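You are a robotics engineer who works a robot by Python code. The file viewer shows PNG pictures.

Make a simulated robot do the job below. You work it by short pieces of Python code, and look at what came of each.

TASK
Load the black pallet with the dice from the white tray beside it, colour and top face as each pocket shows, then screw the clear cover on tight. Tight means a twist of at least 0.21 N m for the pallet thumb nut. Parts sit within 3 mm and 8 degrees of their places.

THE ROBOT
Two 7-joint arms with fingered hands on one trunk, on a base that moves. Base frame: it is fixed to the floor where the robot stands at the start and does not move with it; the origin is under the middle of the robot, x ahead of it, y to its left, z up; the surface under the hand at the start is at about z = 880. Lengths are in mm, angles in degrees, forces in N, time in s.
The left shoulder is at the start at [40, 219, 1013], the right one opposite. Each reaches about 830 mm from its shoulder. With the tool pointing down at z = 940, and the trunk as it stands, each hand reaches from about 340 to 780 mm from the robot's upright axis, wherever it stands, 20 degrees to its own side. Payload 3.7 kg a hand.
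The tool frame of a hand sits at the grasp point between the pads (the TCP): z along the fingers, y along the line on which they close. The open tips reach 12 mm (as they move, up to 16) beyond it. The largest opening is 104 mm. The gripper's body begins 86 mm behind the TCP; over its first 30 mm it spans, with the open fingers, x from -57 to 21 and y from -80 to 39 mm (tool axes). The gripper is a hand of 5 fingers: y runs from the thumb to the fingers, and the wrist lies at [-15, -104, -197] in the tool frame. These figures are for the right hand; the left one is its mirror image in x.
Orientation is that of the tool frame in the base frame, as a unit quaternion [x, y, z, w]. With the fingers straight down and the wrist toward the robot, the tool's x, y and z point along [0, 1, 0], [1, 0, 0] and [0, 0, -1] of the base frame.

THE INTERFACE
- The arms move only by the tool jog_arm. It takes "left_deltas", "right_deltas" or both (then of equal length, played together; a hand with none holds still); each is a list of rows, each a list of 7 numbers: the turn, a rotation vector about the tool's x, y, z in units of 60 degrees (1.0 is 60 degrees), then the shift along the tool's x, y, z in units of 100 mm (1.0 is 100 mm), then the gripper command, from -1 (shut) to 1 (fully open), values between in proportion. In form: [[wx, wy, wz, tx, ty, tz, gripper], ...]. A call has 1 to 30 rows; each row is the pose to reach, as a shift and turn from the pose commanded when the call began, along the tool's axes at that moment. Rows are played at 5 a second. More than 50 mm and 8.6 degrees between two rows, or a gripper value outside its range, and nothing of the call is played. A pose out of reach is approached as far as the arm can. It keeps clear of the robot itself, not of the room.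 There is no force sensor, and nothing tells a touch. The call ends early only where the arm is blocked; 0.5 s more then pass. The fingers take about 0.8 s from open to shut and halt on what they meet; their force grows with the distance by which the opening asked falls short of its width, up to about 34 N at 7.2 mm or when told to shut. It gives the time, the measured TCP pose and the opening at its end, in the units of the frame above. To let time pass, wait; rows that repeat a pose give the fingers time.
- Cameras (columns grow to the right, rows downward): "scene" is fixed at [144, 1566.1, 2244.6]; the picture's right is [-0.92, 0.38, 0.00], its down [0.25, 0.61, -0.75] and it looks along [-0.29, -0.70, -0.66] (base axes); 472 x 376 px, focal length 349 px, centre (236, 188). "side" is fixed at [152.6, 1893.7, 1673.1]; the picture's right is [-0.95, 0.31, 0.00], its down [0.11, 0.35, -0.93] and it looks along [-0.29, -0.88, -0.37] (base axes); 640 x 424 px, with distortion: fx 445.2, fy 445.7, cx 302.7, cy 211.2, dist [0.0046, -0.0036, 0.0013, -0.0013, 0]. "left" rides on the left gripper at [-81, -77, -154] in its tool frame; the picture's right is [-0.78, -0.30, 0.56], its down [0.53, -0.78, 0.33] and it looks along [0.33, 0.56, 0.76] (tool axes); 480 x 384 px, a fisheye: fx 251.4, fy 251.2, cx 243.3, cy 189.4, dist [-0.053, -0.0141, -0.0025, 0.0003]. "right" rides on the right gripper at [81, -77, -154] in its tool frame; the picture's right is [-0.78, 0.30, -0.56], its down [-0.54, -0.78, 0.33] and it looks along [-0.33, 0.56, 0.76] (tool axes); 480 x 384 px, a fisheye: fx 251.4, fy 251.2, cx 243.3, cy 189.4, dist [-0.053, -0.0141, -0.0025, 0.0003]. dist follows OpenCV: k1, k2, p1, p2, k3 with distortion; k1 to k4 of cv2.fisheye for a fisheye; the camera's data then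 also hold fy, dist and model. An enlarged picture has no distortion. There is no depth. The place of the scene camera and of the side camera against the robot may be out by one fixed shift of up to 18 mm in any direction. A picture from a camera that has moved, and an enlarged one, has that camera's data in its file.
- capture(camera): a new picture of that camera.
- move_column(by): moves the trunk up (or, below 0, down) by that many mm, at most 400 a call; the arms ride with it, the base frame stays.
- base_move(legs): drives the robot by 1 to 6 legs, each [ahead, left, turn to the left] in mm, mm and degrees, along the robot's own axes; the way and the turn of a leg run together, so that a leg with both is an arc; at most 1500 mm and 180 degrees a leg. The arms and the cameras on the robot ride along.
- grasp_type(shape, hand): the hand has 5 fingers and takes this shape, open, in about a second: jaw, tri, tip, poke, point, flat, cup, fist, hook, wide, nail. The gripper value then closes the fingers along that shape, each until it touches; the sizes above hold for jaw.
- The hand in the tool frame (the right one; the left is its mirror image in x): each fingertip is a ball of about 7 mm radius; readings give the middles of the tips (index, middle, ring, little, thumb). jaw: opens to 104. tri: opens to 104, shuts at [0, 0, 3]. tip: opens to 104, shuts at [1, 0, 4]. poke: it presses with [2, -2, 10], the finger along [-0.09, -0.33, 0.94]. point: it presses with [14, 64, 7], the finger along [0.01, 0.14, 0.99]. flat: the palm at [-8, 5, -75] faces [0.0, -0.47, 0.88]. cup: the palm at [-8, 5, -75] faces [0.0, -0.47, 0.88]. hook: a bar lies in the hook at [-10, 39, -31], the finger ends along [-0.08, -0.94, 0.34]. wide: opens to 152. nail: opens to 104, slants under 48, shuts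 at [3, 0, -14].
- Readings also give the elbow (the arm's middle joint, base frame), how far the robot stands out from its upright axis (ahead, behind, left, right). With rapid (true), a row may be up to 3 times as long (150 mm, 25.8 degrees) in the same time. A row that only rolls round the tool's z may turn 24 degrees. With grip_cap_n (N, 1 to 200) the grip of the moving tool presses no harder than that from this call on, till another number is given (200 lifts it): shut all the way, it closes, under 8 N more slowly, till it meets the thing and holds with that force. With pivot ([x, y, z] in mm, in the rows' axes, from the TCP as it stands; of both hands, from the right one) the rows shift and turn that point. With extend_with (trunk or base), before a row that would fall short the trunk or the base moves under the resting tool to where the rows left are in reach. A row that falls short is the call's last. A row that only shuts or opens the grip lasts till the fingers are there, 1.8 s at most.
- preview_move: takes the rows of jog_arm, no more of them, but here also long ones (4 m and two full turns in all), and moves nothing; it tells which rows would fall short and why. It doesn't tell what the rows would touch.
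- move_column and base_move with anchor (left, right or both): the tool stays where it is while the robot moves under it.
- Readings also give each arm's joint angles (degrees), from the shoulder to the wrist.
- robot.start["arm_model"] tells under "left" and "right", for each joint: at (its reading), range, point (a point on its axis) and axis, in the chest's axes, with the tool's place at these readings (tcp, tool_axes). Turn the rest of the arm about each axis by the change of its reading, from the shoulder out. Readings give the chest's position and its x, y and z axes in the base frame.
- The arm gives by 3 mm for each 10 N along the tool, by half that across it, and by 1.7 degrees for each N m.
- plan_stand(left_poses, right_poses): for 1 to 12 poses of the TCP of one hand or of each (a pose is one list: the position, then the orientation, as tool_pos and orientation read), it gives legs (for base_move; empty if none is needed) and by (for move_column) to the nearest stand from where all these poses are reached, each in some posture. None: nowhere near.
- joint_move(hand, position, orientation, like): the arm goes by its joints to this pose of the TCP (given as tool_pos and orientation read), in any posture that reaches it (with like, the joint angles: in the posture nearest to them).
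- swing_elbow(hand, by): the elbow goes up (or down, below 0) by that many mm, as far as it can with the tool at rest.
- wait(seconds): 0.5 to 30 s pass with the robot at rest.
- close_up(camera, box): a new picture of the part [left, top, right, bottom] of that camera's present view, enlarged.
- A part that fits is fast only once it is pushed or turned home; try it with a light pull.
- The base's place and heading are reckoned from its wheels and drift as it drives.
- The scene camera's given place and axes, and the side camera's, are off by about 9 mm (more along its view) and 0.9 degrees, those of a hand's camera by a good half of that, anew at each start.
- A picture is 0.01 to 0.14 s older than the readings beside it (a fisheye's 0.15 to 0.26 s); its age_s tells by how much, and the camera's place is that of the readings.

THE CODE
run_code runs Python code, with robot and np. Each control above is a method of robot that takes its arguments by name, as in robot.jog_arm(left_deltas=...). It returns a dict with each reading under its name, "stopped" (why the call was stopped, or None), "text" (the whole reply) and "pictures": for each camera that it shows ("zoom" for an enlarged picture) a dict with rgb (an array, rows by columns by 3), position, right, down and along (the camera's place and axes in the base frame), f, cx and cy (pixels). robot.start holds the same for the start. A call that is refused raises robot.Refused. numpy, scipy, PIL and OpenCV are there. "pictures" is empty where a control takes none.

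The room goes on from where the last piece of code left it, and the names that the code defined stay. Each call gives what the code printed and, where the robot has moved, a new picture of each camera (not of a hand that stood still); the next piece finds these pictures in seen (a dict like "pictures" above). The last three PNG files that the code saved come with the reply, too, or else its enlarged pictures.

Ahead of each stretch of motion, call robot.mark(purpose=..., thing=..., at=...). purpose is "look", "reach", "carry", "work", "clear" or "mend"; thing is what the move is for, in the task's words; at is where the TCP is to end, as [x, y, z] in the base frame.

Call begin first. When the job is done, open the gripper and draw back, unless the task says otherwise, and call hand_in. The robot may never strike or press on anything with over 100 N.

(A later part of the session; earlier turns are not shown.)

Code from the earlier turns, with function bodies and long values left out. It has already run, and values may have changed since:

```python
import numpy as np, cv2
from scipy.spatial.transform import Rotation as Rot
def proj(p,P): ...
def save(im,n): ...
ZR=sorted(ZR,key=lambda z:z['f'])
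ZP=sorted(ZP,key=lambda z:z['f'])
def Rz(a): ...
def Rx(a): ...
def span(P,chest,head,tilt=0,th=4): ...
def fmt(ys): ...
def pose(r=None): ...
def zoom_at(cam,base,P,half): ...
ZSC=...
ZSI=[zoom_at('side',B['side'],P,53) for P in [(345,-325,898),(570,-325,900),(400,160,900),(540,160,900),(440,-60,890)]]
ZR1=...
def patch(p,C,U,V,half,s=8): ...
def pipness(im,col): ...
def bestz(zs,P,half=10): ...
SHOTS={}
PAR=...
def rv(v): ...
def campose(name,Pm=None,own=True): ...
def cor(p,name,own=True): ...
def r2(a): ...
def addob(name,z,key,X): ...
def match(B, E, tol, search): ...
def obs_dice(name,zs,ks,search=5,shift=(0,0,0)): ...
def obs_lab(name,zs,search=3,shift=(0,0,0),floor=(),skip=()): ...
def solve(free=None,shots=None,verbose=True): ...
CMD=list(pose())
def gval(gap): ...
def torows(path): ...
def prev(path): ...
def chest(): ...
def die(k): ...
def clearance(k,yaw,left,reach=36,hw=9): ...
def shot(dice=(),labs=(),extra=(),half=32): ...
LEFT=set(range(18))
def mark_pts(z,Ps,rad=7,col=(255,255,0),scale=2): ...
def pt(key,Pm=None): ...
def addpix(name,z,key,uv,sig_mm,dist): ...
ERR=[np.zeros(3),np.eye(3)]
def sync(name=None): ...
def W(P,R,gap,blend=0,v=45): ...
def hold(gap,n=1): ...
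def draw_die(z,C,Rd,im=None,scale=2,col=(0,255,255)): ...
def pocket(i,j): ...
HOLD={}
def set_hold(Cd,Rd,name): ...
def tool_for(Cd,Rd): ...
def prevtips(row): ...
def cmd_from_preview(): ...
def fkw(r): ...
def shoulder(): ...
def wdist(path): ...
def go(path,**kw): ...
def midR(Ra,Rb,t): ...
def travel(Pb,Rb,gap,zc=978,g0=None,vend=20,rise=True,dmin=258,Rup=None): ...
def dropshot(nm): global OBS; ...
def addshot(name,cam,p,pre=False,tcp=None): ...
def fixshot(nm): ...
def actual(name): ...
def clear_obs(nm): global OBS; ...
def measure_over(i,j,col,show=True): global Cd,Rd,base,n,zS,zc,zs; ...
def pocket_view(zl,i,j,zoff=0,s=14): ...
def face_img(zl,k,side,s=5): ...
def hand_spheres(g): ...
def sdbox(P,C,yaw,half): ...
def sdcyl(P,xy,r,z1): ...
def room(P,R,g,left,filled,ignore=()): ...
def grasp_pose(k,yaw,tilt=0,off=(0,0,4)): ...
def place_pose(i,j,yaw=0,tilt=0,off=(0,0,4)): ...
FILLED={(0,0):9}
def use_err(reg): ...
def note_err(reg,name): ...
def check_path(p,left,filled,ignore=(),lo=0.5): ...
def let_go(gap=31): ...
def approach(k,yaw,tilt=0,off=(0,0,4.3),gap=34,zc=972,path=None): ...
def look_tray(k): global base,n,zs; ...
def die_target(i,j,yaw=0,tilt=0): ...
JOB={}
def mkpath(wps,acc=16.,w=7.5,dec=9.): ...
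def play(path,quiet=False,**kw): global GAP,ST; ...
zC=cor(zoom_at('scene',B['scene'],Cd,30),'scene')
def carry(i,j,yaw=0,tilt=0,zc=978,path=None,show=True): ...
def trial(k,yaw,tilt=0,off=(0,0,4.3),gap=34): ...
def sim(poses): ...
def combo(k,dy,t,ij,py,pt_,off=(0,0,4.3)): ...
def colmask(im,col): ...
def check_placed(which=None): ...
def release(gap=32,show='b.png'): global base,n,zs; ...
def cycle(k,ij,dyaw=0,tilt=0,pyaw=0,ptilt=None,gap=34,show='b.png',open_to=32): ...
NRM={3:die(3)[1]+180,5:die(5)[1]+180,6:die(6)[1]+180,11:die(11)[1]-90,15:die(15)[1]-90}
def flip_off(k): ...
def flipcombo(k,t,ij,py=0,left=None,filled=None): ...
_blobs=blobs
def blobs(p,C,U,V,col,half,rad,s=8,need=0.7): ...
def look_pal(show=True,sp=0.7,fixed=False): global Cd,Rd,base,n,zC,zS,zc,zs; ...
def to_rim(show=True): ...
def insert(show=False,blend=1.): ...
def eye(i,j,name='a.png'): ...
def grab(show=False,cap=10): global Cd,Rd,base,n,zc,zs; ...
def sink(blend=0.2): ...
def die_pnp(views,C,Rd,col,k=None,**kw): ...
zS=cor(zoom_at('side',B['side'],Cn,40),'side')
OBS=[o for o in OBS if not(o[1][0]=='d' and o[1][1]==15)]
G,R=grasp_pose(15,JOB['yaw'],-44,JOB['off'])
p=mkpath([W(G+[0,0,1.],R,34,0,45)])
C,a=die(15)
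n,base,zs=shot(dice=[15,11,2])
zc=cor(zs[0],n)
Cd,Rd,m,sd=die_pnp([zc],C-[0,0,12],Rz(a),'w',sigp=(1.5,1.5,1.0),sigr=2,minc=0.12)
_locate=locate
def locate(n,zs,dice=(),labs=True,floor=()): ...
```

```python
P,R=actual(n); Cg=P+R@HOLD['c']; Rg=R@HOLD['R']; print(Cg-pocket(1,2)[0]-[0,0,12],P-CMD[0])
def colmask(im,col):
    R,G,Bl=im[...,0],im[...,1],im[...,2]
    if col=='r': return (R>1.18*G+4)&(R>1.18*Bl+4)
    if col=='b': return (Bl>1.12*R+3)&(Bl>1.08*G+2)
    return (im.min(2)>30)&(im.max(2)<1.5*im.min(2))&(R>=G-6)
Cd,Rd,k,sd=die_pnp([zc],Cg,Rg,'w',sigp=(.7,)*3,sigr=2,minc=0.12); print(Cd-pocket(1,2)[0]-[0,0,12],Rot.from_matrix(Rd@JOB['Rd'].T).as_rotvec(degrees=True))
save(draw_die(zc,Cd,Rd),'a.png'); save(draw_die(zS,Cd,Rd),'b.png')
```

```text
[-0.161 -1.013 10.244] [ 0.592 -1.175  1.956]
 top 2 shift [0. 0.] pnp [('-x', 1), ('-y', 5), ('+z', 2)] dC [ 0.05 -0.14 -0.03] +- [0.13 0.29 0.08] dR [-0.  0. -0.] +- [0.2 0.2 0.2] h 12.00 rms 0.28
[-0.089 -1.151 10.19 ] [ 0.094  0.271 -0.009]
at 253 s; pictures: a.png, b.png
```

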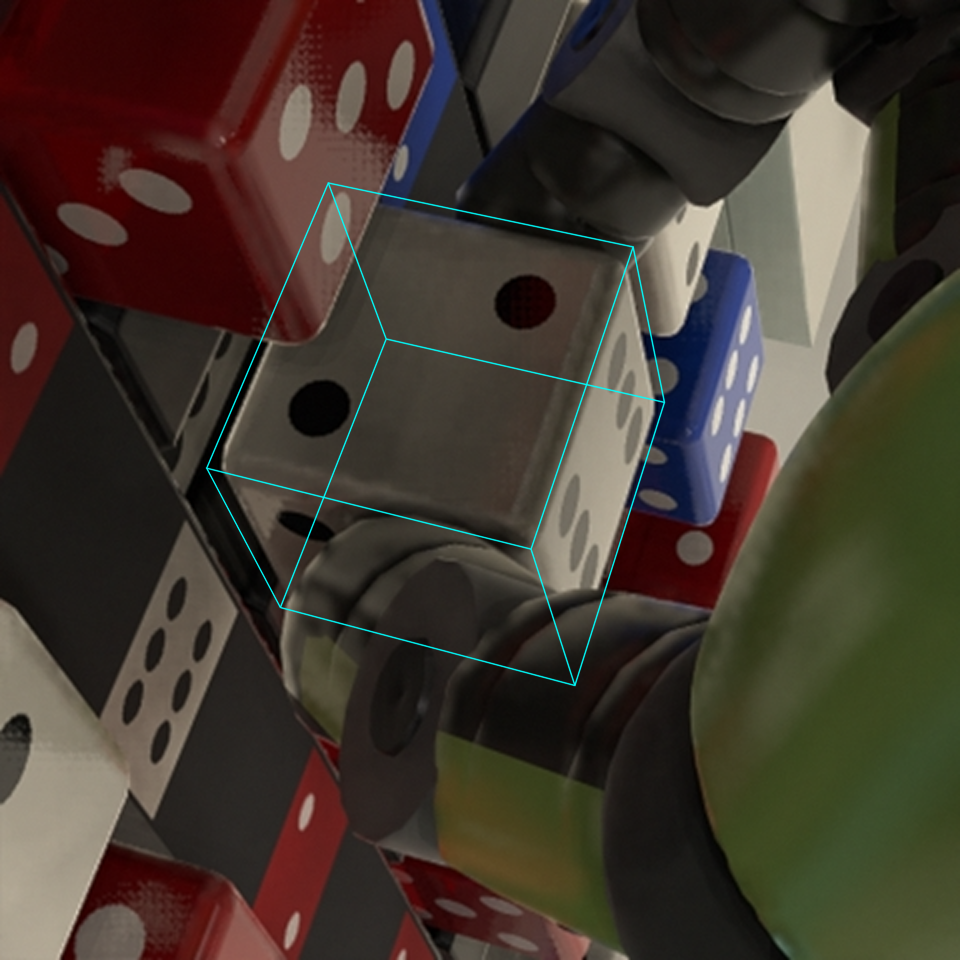

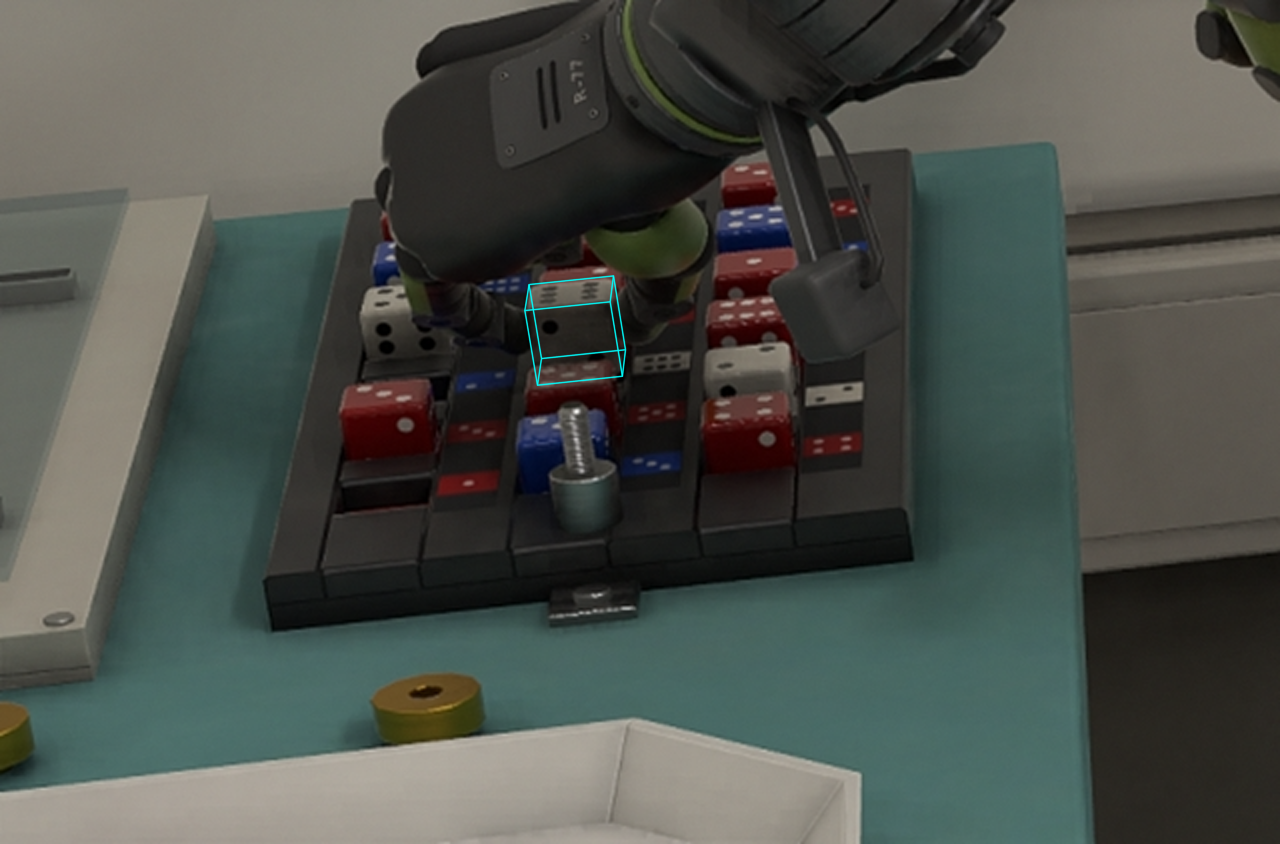

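```python
set_hold(Cd,Rd,n); sync(n); sink()
```

```text
t253.7 n3 tcp [ 356.6 -292.2  908. ] err [1.1 0.6 0.3] [-0.1 -0.2 -0. ] gap 18.5 q [  68  107  -97  130 -160   83 -123] elb [  88 -368 1189]
at 254 s; pictures: scene, right, side, b.png
```

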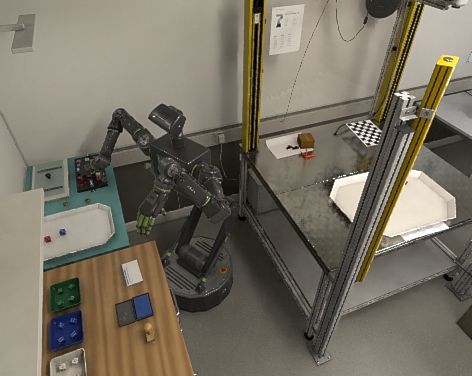

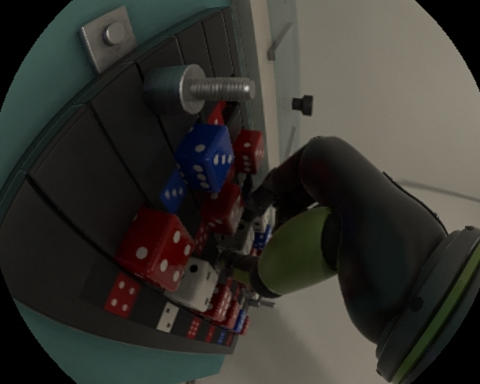

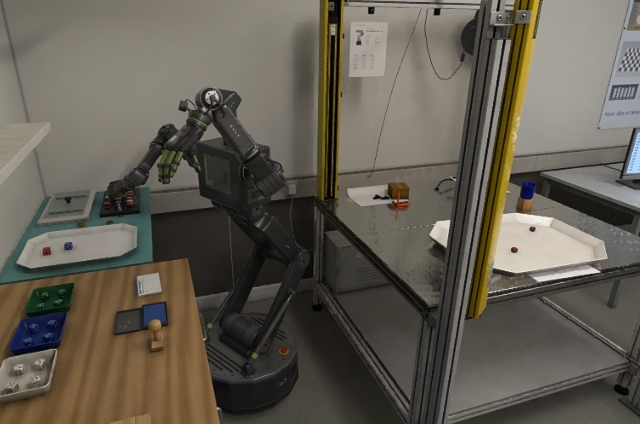

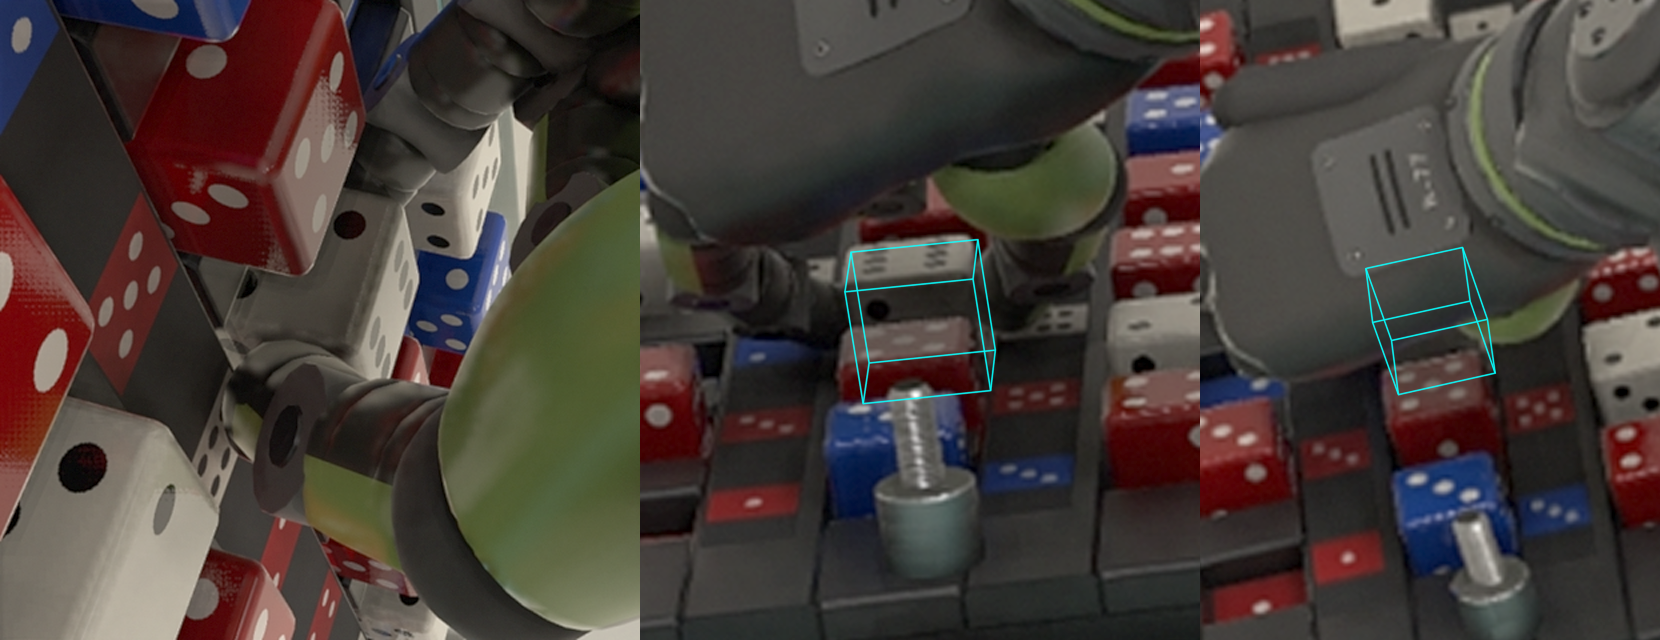

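```python
let_go(32); FILLED[(1,2)]=15; eye(1,2,'b.png')
flipcombo(11,-45,(2,2))
approach(11,NRM[11]+90,-45,flip_off(11),gap=33,zc=985); grab(show=True)
carry(2,2,0,45,zc=990)
```

```text
11 -45 (2, 2) 0 [(5.9, 'floor', 'little'), (28.9, 'd2', 'index')] [(1.5, 'pallet', 'thumb'), (3.2, 'p12', 'thumb')] ok
 path 20 ((7.8, 'd11', 'thumb'), 18)
t259.6 n21 tcp [512.8 143.3 922.1] err [-1.2  0.8 -0.1] [-0.3  0.1 -0.2] gap 35.3 q [  65   67  -80  102 -147   37  -64] elb [ 249 -245 1106] 
 shot r85 dice [11, 2] labels 0 pips 4 [ 0.07  2.63  0.07 -0.02  0.1   0.1 ] +- [0.14 0.09 0.33]
 act-cmd [-0.5  2.8 -1. ] [-0.3   0.02 -0.13]
 top 3 shift [-0. -0.] pnp [('-x', 0), ('+z', 3)] dC [-0.01  0.01 -0.  ] +- [0.2  0.19 0.05] dR [0.1 0.  0.1] +- [0.9 0.9 0.5] h 12.00 rms 0.13
t261.9 n4 tcp [515.7 141.8 901.4] err [ 0.6 -0.4 -1.3] [-0.1  0.  -0.1] gap 20.9 q [  62   66  -79  100 -150   35  -62] elb [ 251 -240 1099] 
 shot r86 dice [2] labels 0 pips 1 [-0.52  1.24  0.06 -0.   -0.    0.05] +- [0.61 0.33 0.62]
 top 3 shift [ 0.9 -0.2] pnp [('-x', 0), ('-y', 0), ('+z', 3)] dC [-0.22 -0.35  0.68] +- [0.52 0.37 0.58] dR [-0.7 -0.7  1. ] +- [1.8 1.8 1. ] h 12.00 rms 0.17
 in hand [1.7 0.1 6.7]
 path 21 ((11.3, 'p12', 'thumb'), 19)
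t266.7 n23 tcp [ 404.  -296.7  920.1] err [-0.2 -0.5 -0. ] [-0.3 -0.1 -0.1] gap 20.6 q [  72  103  -95  121 -155   80 -129] elb [ 106 -361 1177] 
 shot r87 labels 19 pips 60 [ 0.05 -1.64  0.74  0.12 -0.12 -0.04]
 top 3 shift [0.1 0. ] pnp [('-x', 0), ('-y', 0), ('+z', 3)] dC [0. 0. 0.] +- [0.48 0.59 0.38] dR [-0.   0.2  0. ] +- [1.8 1.  1.7] h 12.00 rms 0.12
 die-pocket [-0.61 -1.2  13.52] rot [-0.1  0.2 -0.1] act-cmd [ 0.2 -0.6  1.4]
 act-cmd [ 0.2 -0.6  1.4] [-0.27 -0.06 -0.11]
at 267 s; pictures: scene, right, side, b.png, c.png, a.png
```

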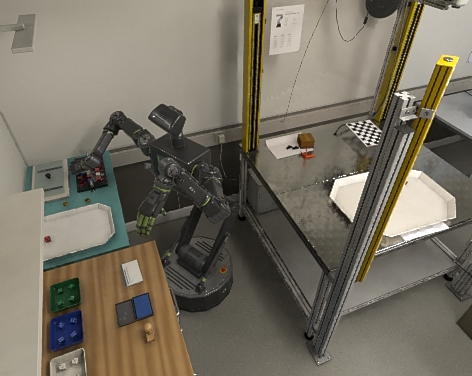

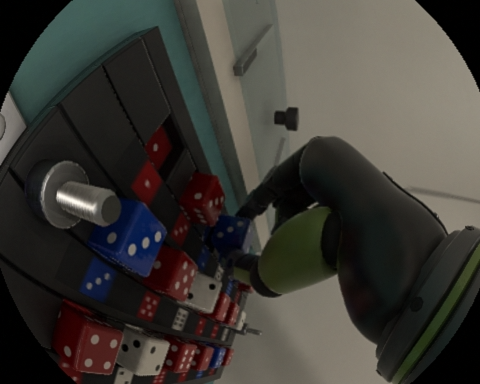

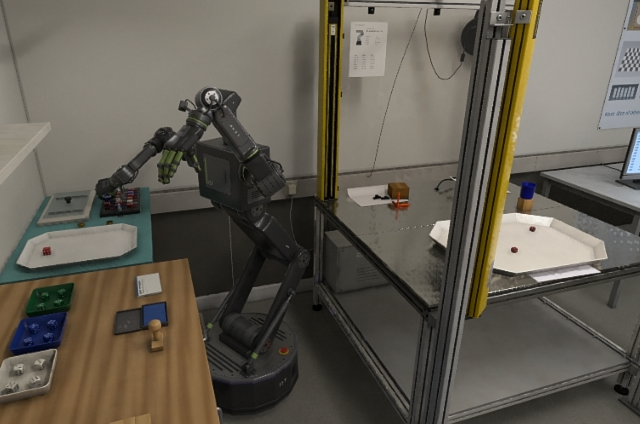

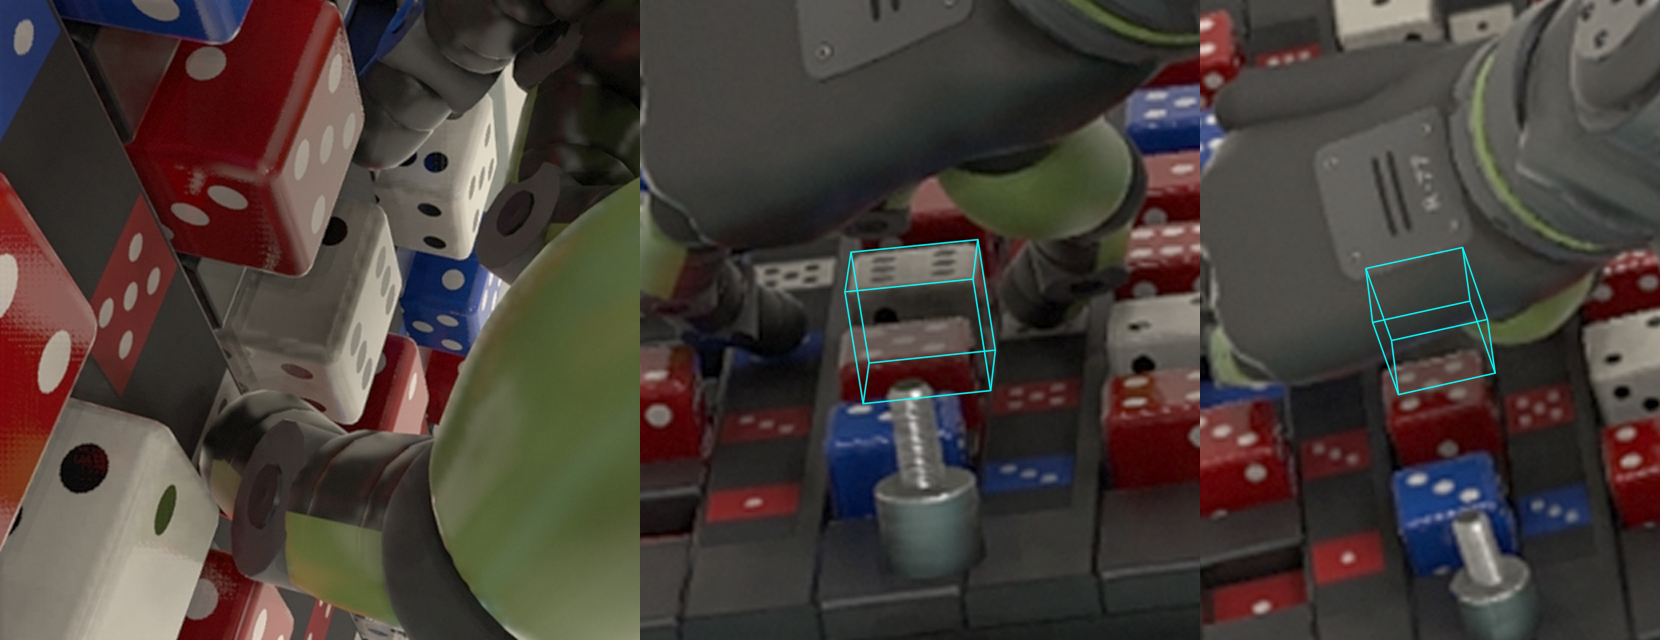

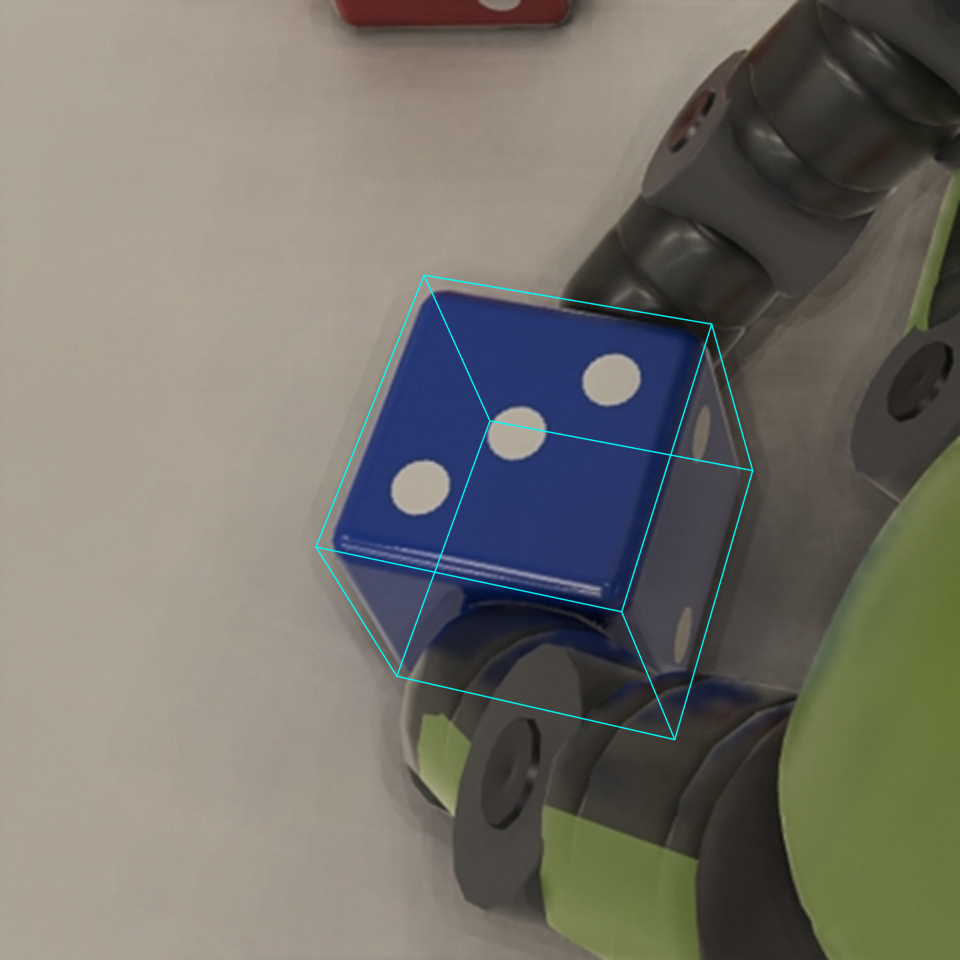

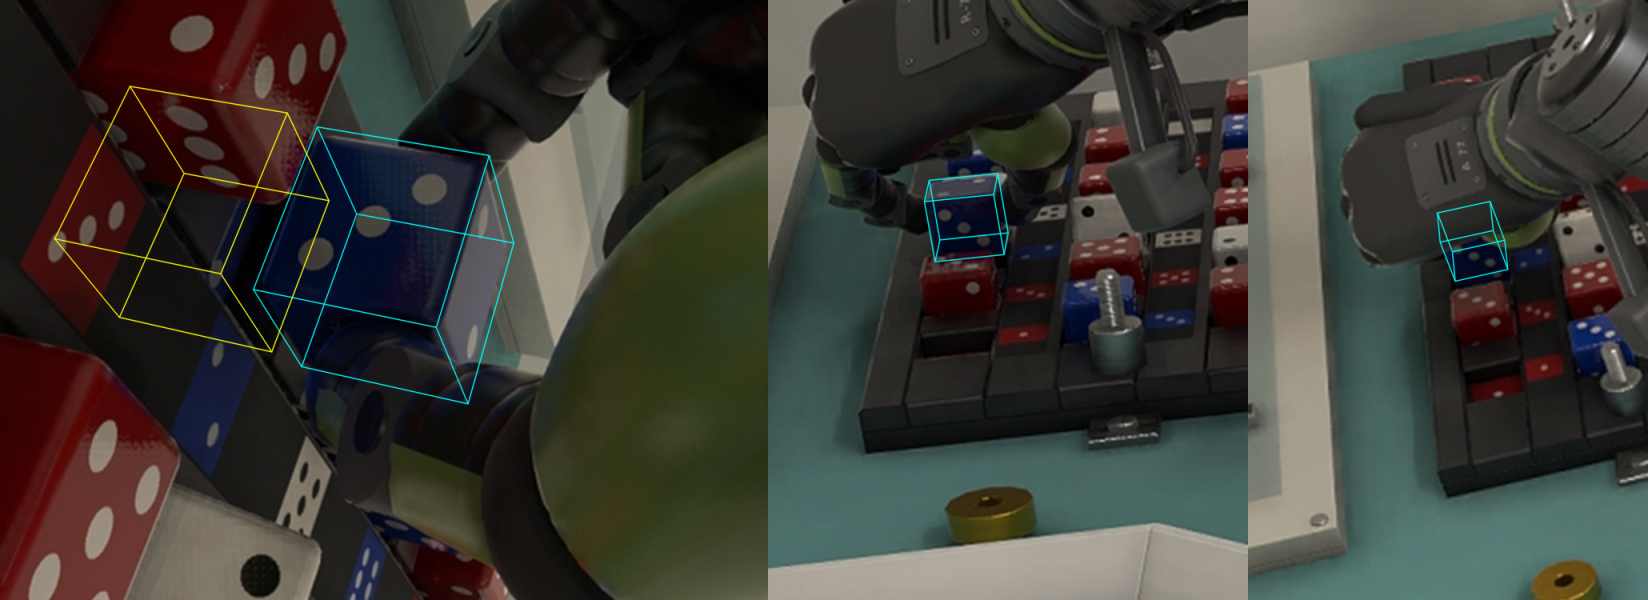

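```python
_b=blobs
blobs=lambda p,C,U,V,col,half,rad,s=8,need=0.7: _blobs(p,C,U,V,col,half,rad,s,-1)
Cd,Rd,k,sd=die_pnp([zc,zS,zC],Cd,Rd,'b',sigp=(1,)*3,sigr=2,minc=0.12); blobs=_b
rel=Cd-pocket(2,2)[0]-[0,0,12]; print(rel,Rot.from_matrix(Rd@JOB['Rd'].T).as_rotvec(degrees=True))
assert k>=5 and np.abs(rel[:2]).max()<2.2
set_hold(Cd,Rd,n); sync(n); sink(blend=0.4)
```

```text
top 3 shift [ 0. -0.] pnp [('-x', 0), ('-y', 3), ('+z', 3), ('-y', 2), ('+z', 3), ('-y', 0), ('+z', 3)] dC [ 0.11 -0.08 -0.05] +- [0.12 0.21 0.07] dR [-0.3 -1.2  0.5] +- [0.4 0.5 0.4] h 12.00 rms 4.03
[-0.494 -1.277 13.475] [-0.428 -0.967  0.405]
t268.0 n5 tcp [ 404.9 -295.2  908.1] err [ 0.2  0.1 -0.4] [ 0.2 -0.2  0.3] gap 20.6 q [  71  102  -96  120 -155   79 -128] elb [ 109 -360 1180]
at 268 s; pictures: scene, right, side, b.png
```

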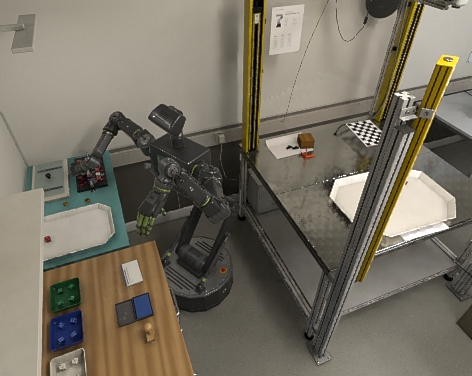

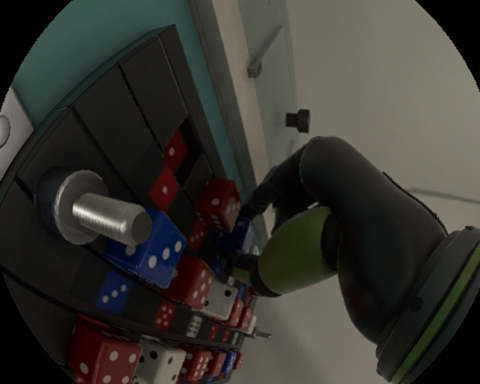

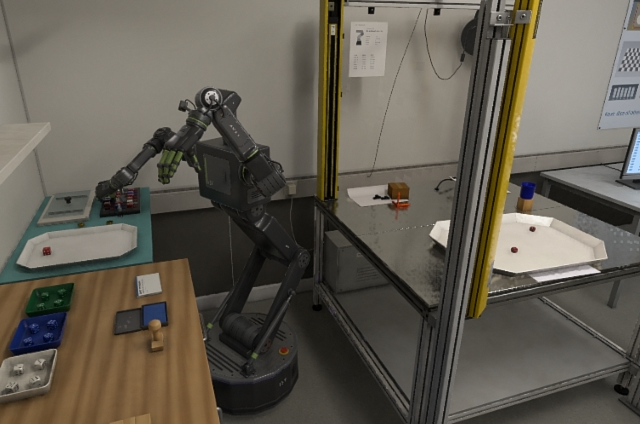

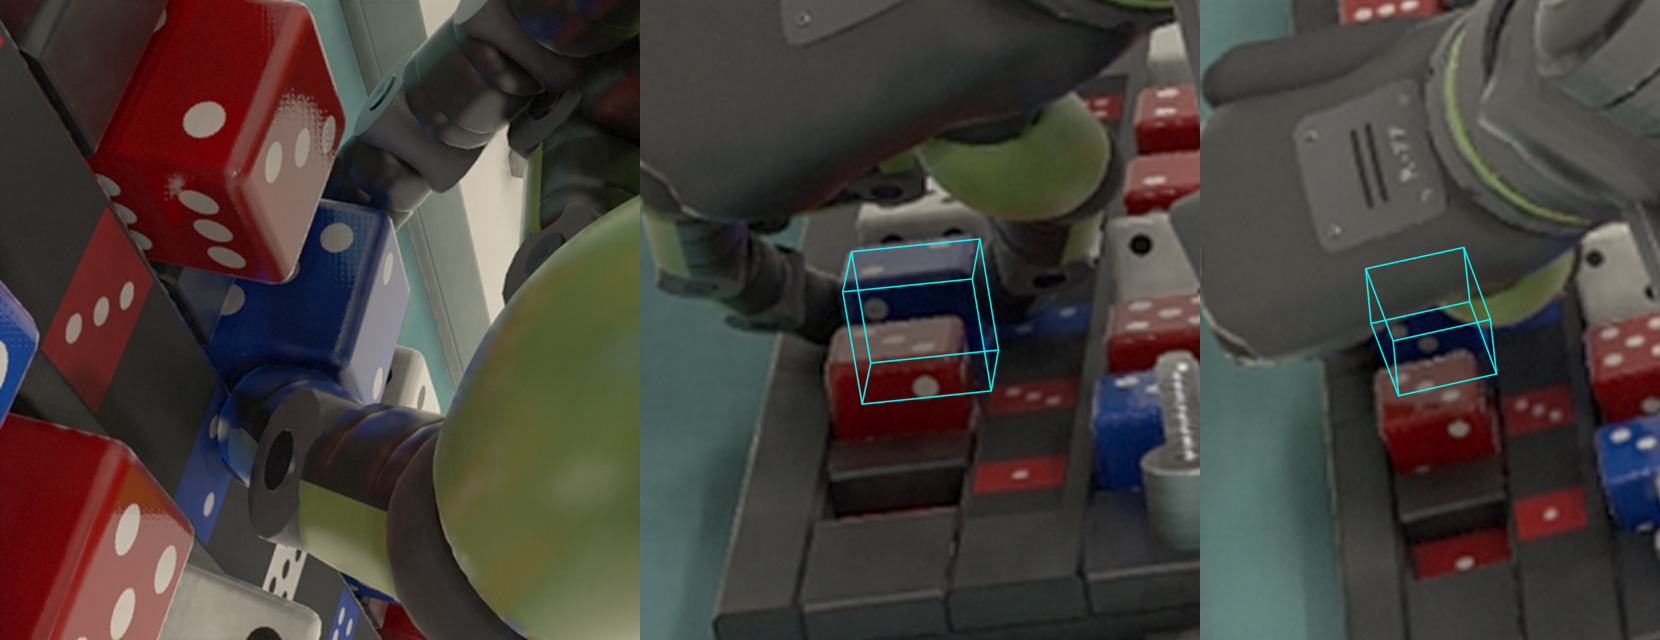

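```python
let_go(32); FILLED[(2,2)]=11; eye(2,2,'a.png')
VIEWS=[]
def keep(pts,half=32):
    bc=cor(base,n)
    for P in pts:
        uv=proj(bc,P)[0]
        if 20<uv[0]<460 and 20<uv[1]<364: VIEWS.append((n,cor(zoom_at('right',bc,P,half),n)))
POI=[(355,-170,925),(357,-474,925),(583,-322,935),(583,-170,912),(583,-474,912),(383,-60,893),(495,-72,893),(500,-160,912),(665,-160,912),(500,-480,912),(665,-480,912),(510,-225,905),(510,-420,905)]
try: look_pal(False)
except Exception as e: print(e)
keep(POI)
cycle(2,(2,0),0,0,0); keep(POI); check_placed(); print(len(VIEWS))
```

```text
shot r88 labels 17 pips 49 [ 1.34 -0.12  1.8   0.09 -0.08  0.02]
top face not matched
== die 2 ('r', 1) -> (2, 0)
 path 17 ((9.6, 'd2', 'thumb'), 15)
t273.2 n18 tcp [585.6 172.4 925.9] err [0.9 1.1 0.6] [ 0.1  0.1 -0.2] gap 35.4 q [  78   37  -76   66 -132   71 -121] elb [ 308  -85 1121] 
 shot r89 dice [2] labels 0 pips 1 [-0.42  0.36 -0.35  0.    0.   -0.  ] +- [0.35 0.33 0.76]
 act-cmd [ 2.   1.2 -0.1] [ 0.01  0.15 -0.03]
 top 1 shift [ 0. -0.] pnp [('-x', 1), ('+y', 4), ('+z', 1)] dC [ 0.03 -0.02 -0.  ] +- [0.05 0.04 0.05] dR [-0.1 -0.1 -0.4] +- [0.2 0.2 0.2] h 12.00 rms 0.06
t276.3 n4 tcp [582.8 171.7 905.7] err [-1.3 -0.7  0.5] [ 0.  -0.2 -0.3] gap 21.1 q [  76   37  -77   66 -134   70 -119] elb [ 306  -89 1107] 
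 shot r90 dice [] labels 0 pips 0 [0. 0. 0. 0. 0. 0.] +- [1. 1. 1.]
 top 1 shift [-2.1 -1.1] pnp [('-x', 0), ('+y', 4), ('+z', 1)] dC [ 0.3  -0.18 -0.34] +- [0.22 0.17 0.43] dR [-0.  -0.6  0.5] +- [0.3 0.2 0.2] h 12.00 rms 0.06
 in hand [ 0.2 -0.6  6.8]
 path 17 ((12.6, 'p10', 'thumb'), 15)
t280.9 n19 tcp [ 403.1 -214.3  921.6] err [-1.2 -2.4  0.5] [-0.2  0.1 -0.1] gap 21.1 q [  72  113  -86  118 -117   47 -131] elb [  56 -372 1196] 
 shot r91 labels 10 pips 35 [-0.15 -0.36  0.81 -0.05  0.01 -0.05]
 top 1 shift [ 0.2 -0. ] pnp [('-x', 0), ('+y', 4), ('+z', 1)] dC [ 0.05 -0.1  -0.22] +- [0.21 0.18 0.44] dR [0.1 0.2 0. ] +- [0.3 0.2 0.2] h 12.00 rms 0.04
 die-pocket [-0.85 -2.89 11.94] rot [0.1 0.4 0. ] act-cmd [-0.2 -2.2 -0.1]
 act-cmd [-0.2 -2.2 -0.1] [-0.16  0.07  0.03]
t281.9 n4 tcp [ 404.4 -210.5  911.2] err [-0.4  0.2  1. ] [-0.2  0.1  0.2] gap 21.1 q [  71  112  -88  118 -120   46 -128] elb [  61 -373 1195] 
 shot r92 labels 10 pips 34 [-0.71  0.35  0.42 -0.05  0.08 -0.07]
 top 1 shift [ 0.  -0.1] pnp [('-x', 0), ('+y', 4), ('+z', 1)] dC [ 0.13 -0.2  -0.05] +- [0.18 0.16 0.38] dR [-0.9 -0.5  0.1] +- [0.2 0.2 0.2] h 12.00 rms 0.20
 die-pocket [0.56 0.55 1.74] rot [-1.  -0.5  0.2] act-cmd [0.6 0.3 0.7]
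 shot r93 labels 9 pips 33 [-0.76  0.23  0.31 -0.06  0.06 -0.06]
 top 1 shift [-0.4  0.7] pnp [('-x', 1), ('+y', 2), ('+z', 1)] dC [ 0.06 -0.08 -0.15] +- [0.31 0.24 0.47] dR [ 0.   0.1 -0.1] +- [1.  0.8 0.4] h 12.00 rms 0.05
 RELEASED [-0.4  0.6 -0.2] [ 0.   0.1 -0.1] act-cmd [0.3 0.2 0.3]
  placed (0, 0) 5 [-0.5  0.3 -0.5] [-0.2 -0.3  0.7]
  placed (0, 2) 8 [ 0.4  0.  -0.7] [-0.2  0.1 -0.2]
  placed (1, 4) 5 [ 0.2  0.1 -0.5] [-0.2  0.  -0.3]
  placed (1, 3) 4 [ 0.3  0.  -0.6] [-0.1  0.1 -0.2]
  placed (2, 0) 4 [-0.1  0.3 -0.5] [-0.3 -0.5  0.1]
21
at 283 s; pictures: scene, right, side, a.png, b.png
```

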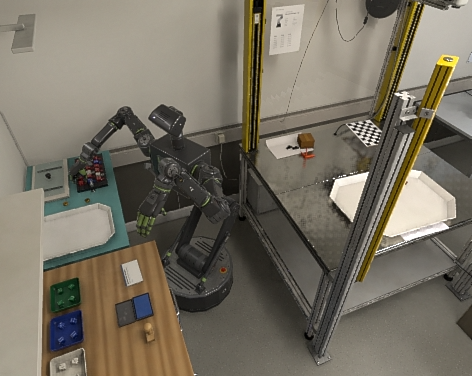

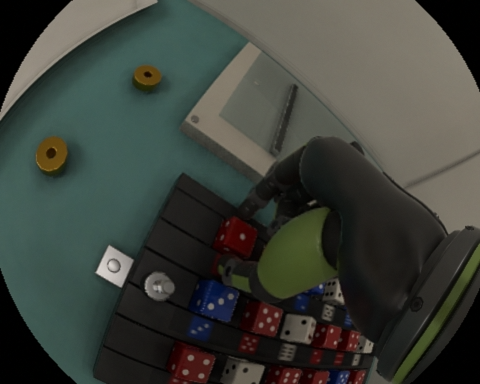

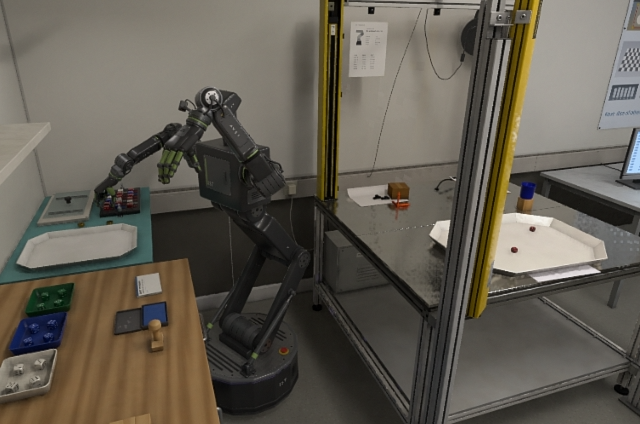

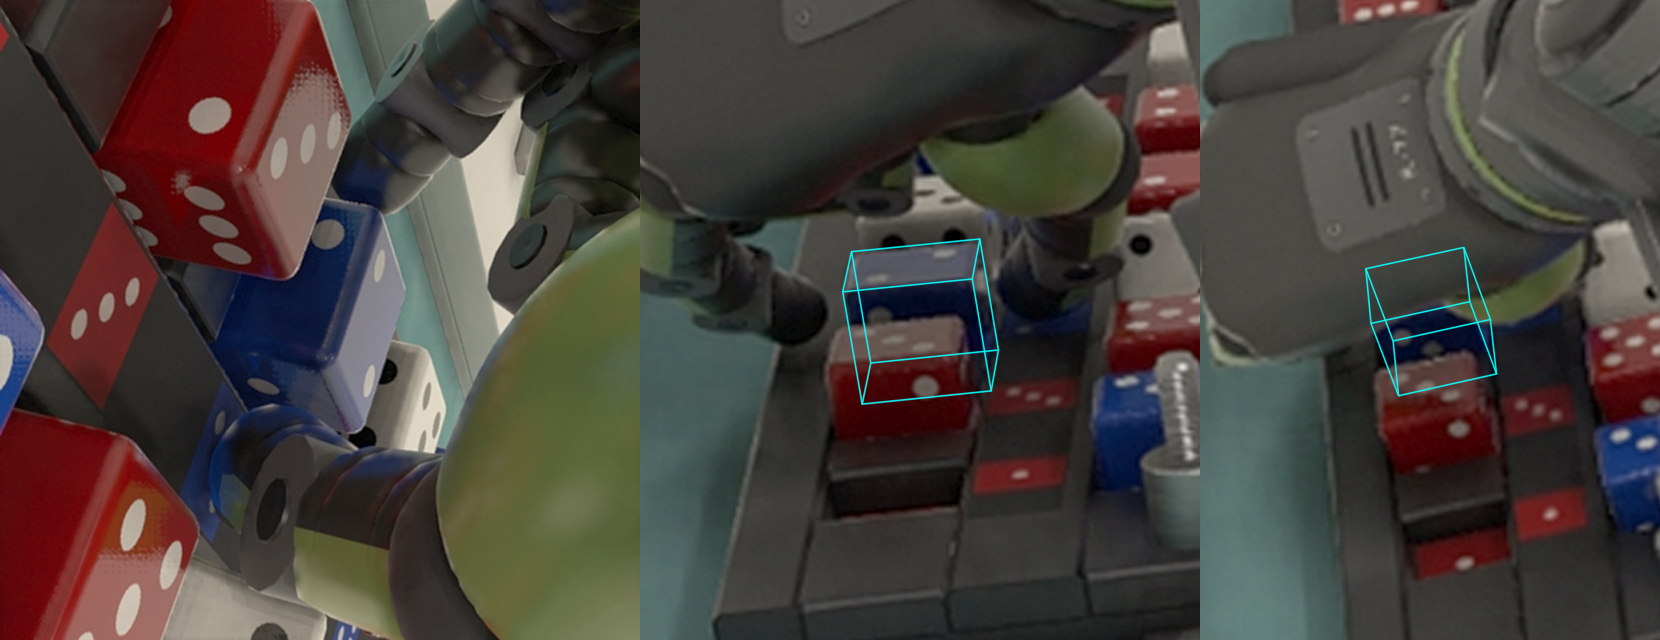

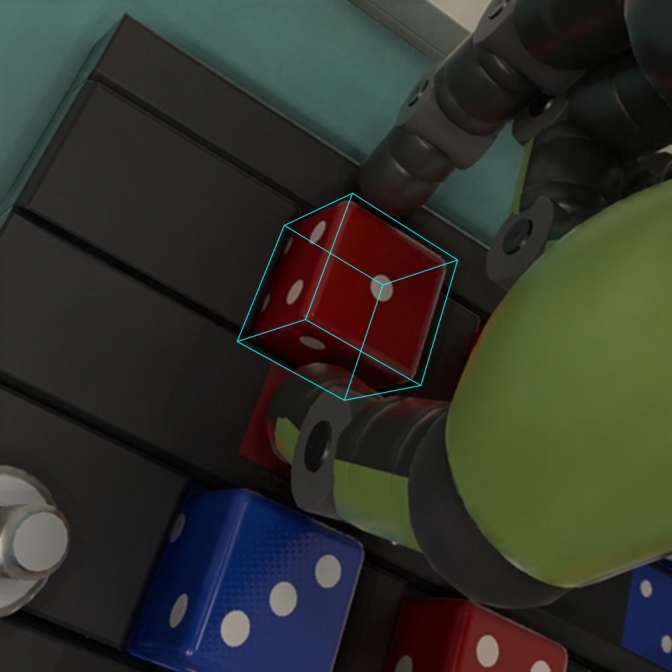

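```python
R0V=[('r0',cor(z,'r0')) for z in ZR+ZP]; R1V=[('r1',cor(z,'r1')) for z in ZR1]; SV=[('side',cor(z,'side')) for z in ZSI]; CV=[('scene',cor(z,'scene')) for z in ZSC]
def groups(V):
    d={}
    for nm,z in V: d.setdefault(nm,[]).append(z)
    return d
def facing(z,P,half,s):
    """patch square to the line of sight, z up"""
    d=np.array(P)-z['position']; d/=np.linalg.norm(d); r=np.cross(d,[0,0,1]); r/=np.linalg.norm(r); dn=np.cross(d,r)
    im=patch(z,P,dn,r,half,s)[0].clip(0,255).astype(np.uint8)
    return (255*(im/255)**0.7).astype(np.uint8),dict(position=z['position'],right=r,down=dn,along=d,f=s*np.linalg.norm(np.array(P)-z['position']),cx=half*s+0.5,cy=half*s+0.5)
def sheet(P,V,half=30,s=7,draw=None,cols=4):
    tiles=[]; cams={}
    for nm,Z in groups(V).items():
        z=bestz(Z,P,half*0.4)
        if z is None: continue
        im,c=facing(z,P,half,s); im=im.copy(); cams[nm]=c
        if draw: draw(im,c)
        cv2.putText(im,nm,(4,16),0,0.6,(0,255,0),1); tiles.append(im)
    while len(tiles)%cols and len(tiles)>cols: tiles.append(np.zeros_like(tiles[0]))
    return np.vstack([np.hstack(tiles[i:i+cols]) for i in range(0,len(tiles),cols)]),cams
def ring(im,c,C,r,col=(255,255,0),R=np.eye(3)):
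    t=np.linspace(0,2*np.pi,48); X=np.array(C)+np.c_[r*np.cos(t),r*np.sin(t),0*t]@R.T
    cv2.polylines(im,[np.round((proj(c,X)-0.5)*16).astype(np.int32)],True,col,1,cv2.LINE_AA,4)
ALLV=VIEWS+R0V+R1V+SV+CV
def dstud(xy): 
    def f(im,c):
        for z,r in((899.2,9),(917,9),(941,3)): ring(im,c,[*xy,z],r)
    return f
im,cs0=sheet((353,-170,920),ALLV,draw=dstud((353,-170)),cols=3); save(im,'a.png')
im,cs1=sheet((355,-474,920),ALLV,draw=dstud((355,-474)),cols=3); save(im,'b.png')
im,ck=sheet((583,-322,930),ALLV,cols=3); save(im,'c.png')
print(cs0.keys(),cs1.keys(),ck.keys(),pocket(1,0),pocket(1,5))
```

```text
dict_keys(['r93', 'r0', 'r1', 'side', 'scene']) dict_keys(['r88', 'r93', 'r0', 'side', 'scene']) dict_keys(['r88', 'r93', 'r0', 'r1', 'side', 'scene']) (array([ 354.563, -211.42 ,  890.04 ]), np.float64(0.37066300276291886)) (array([ 355.986, -431.463,  890.04 ]), np.float64(0.37066300276291886))
at 283 s; pictures: a.png, b.png, c.png
```

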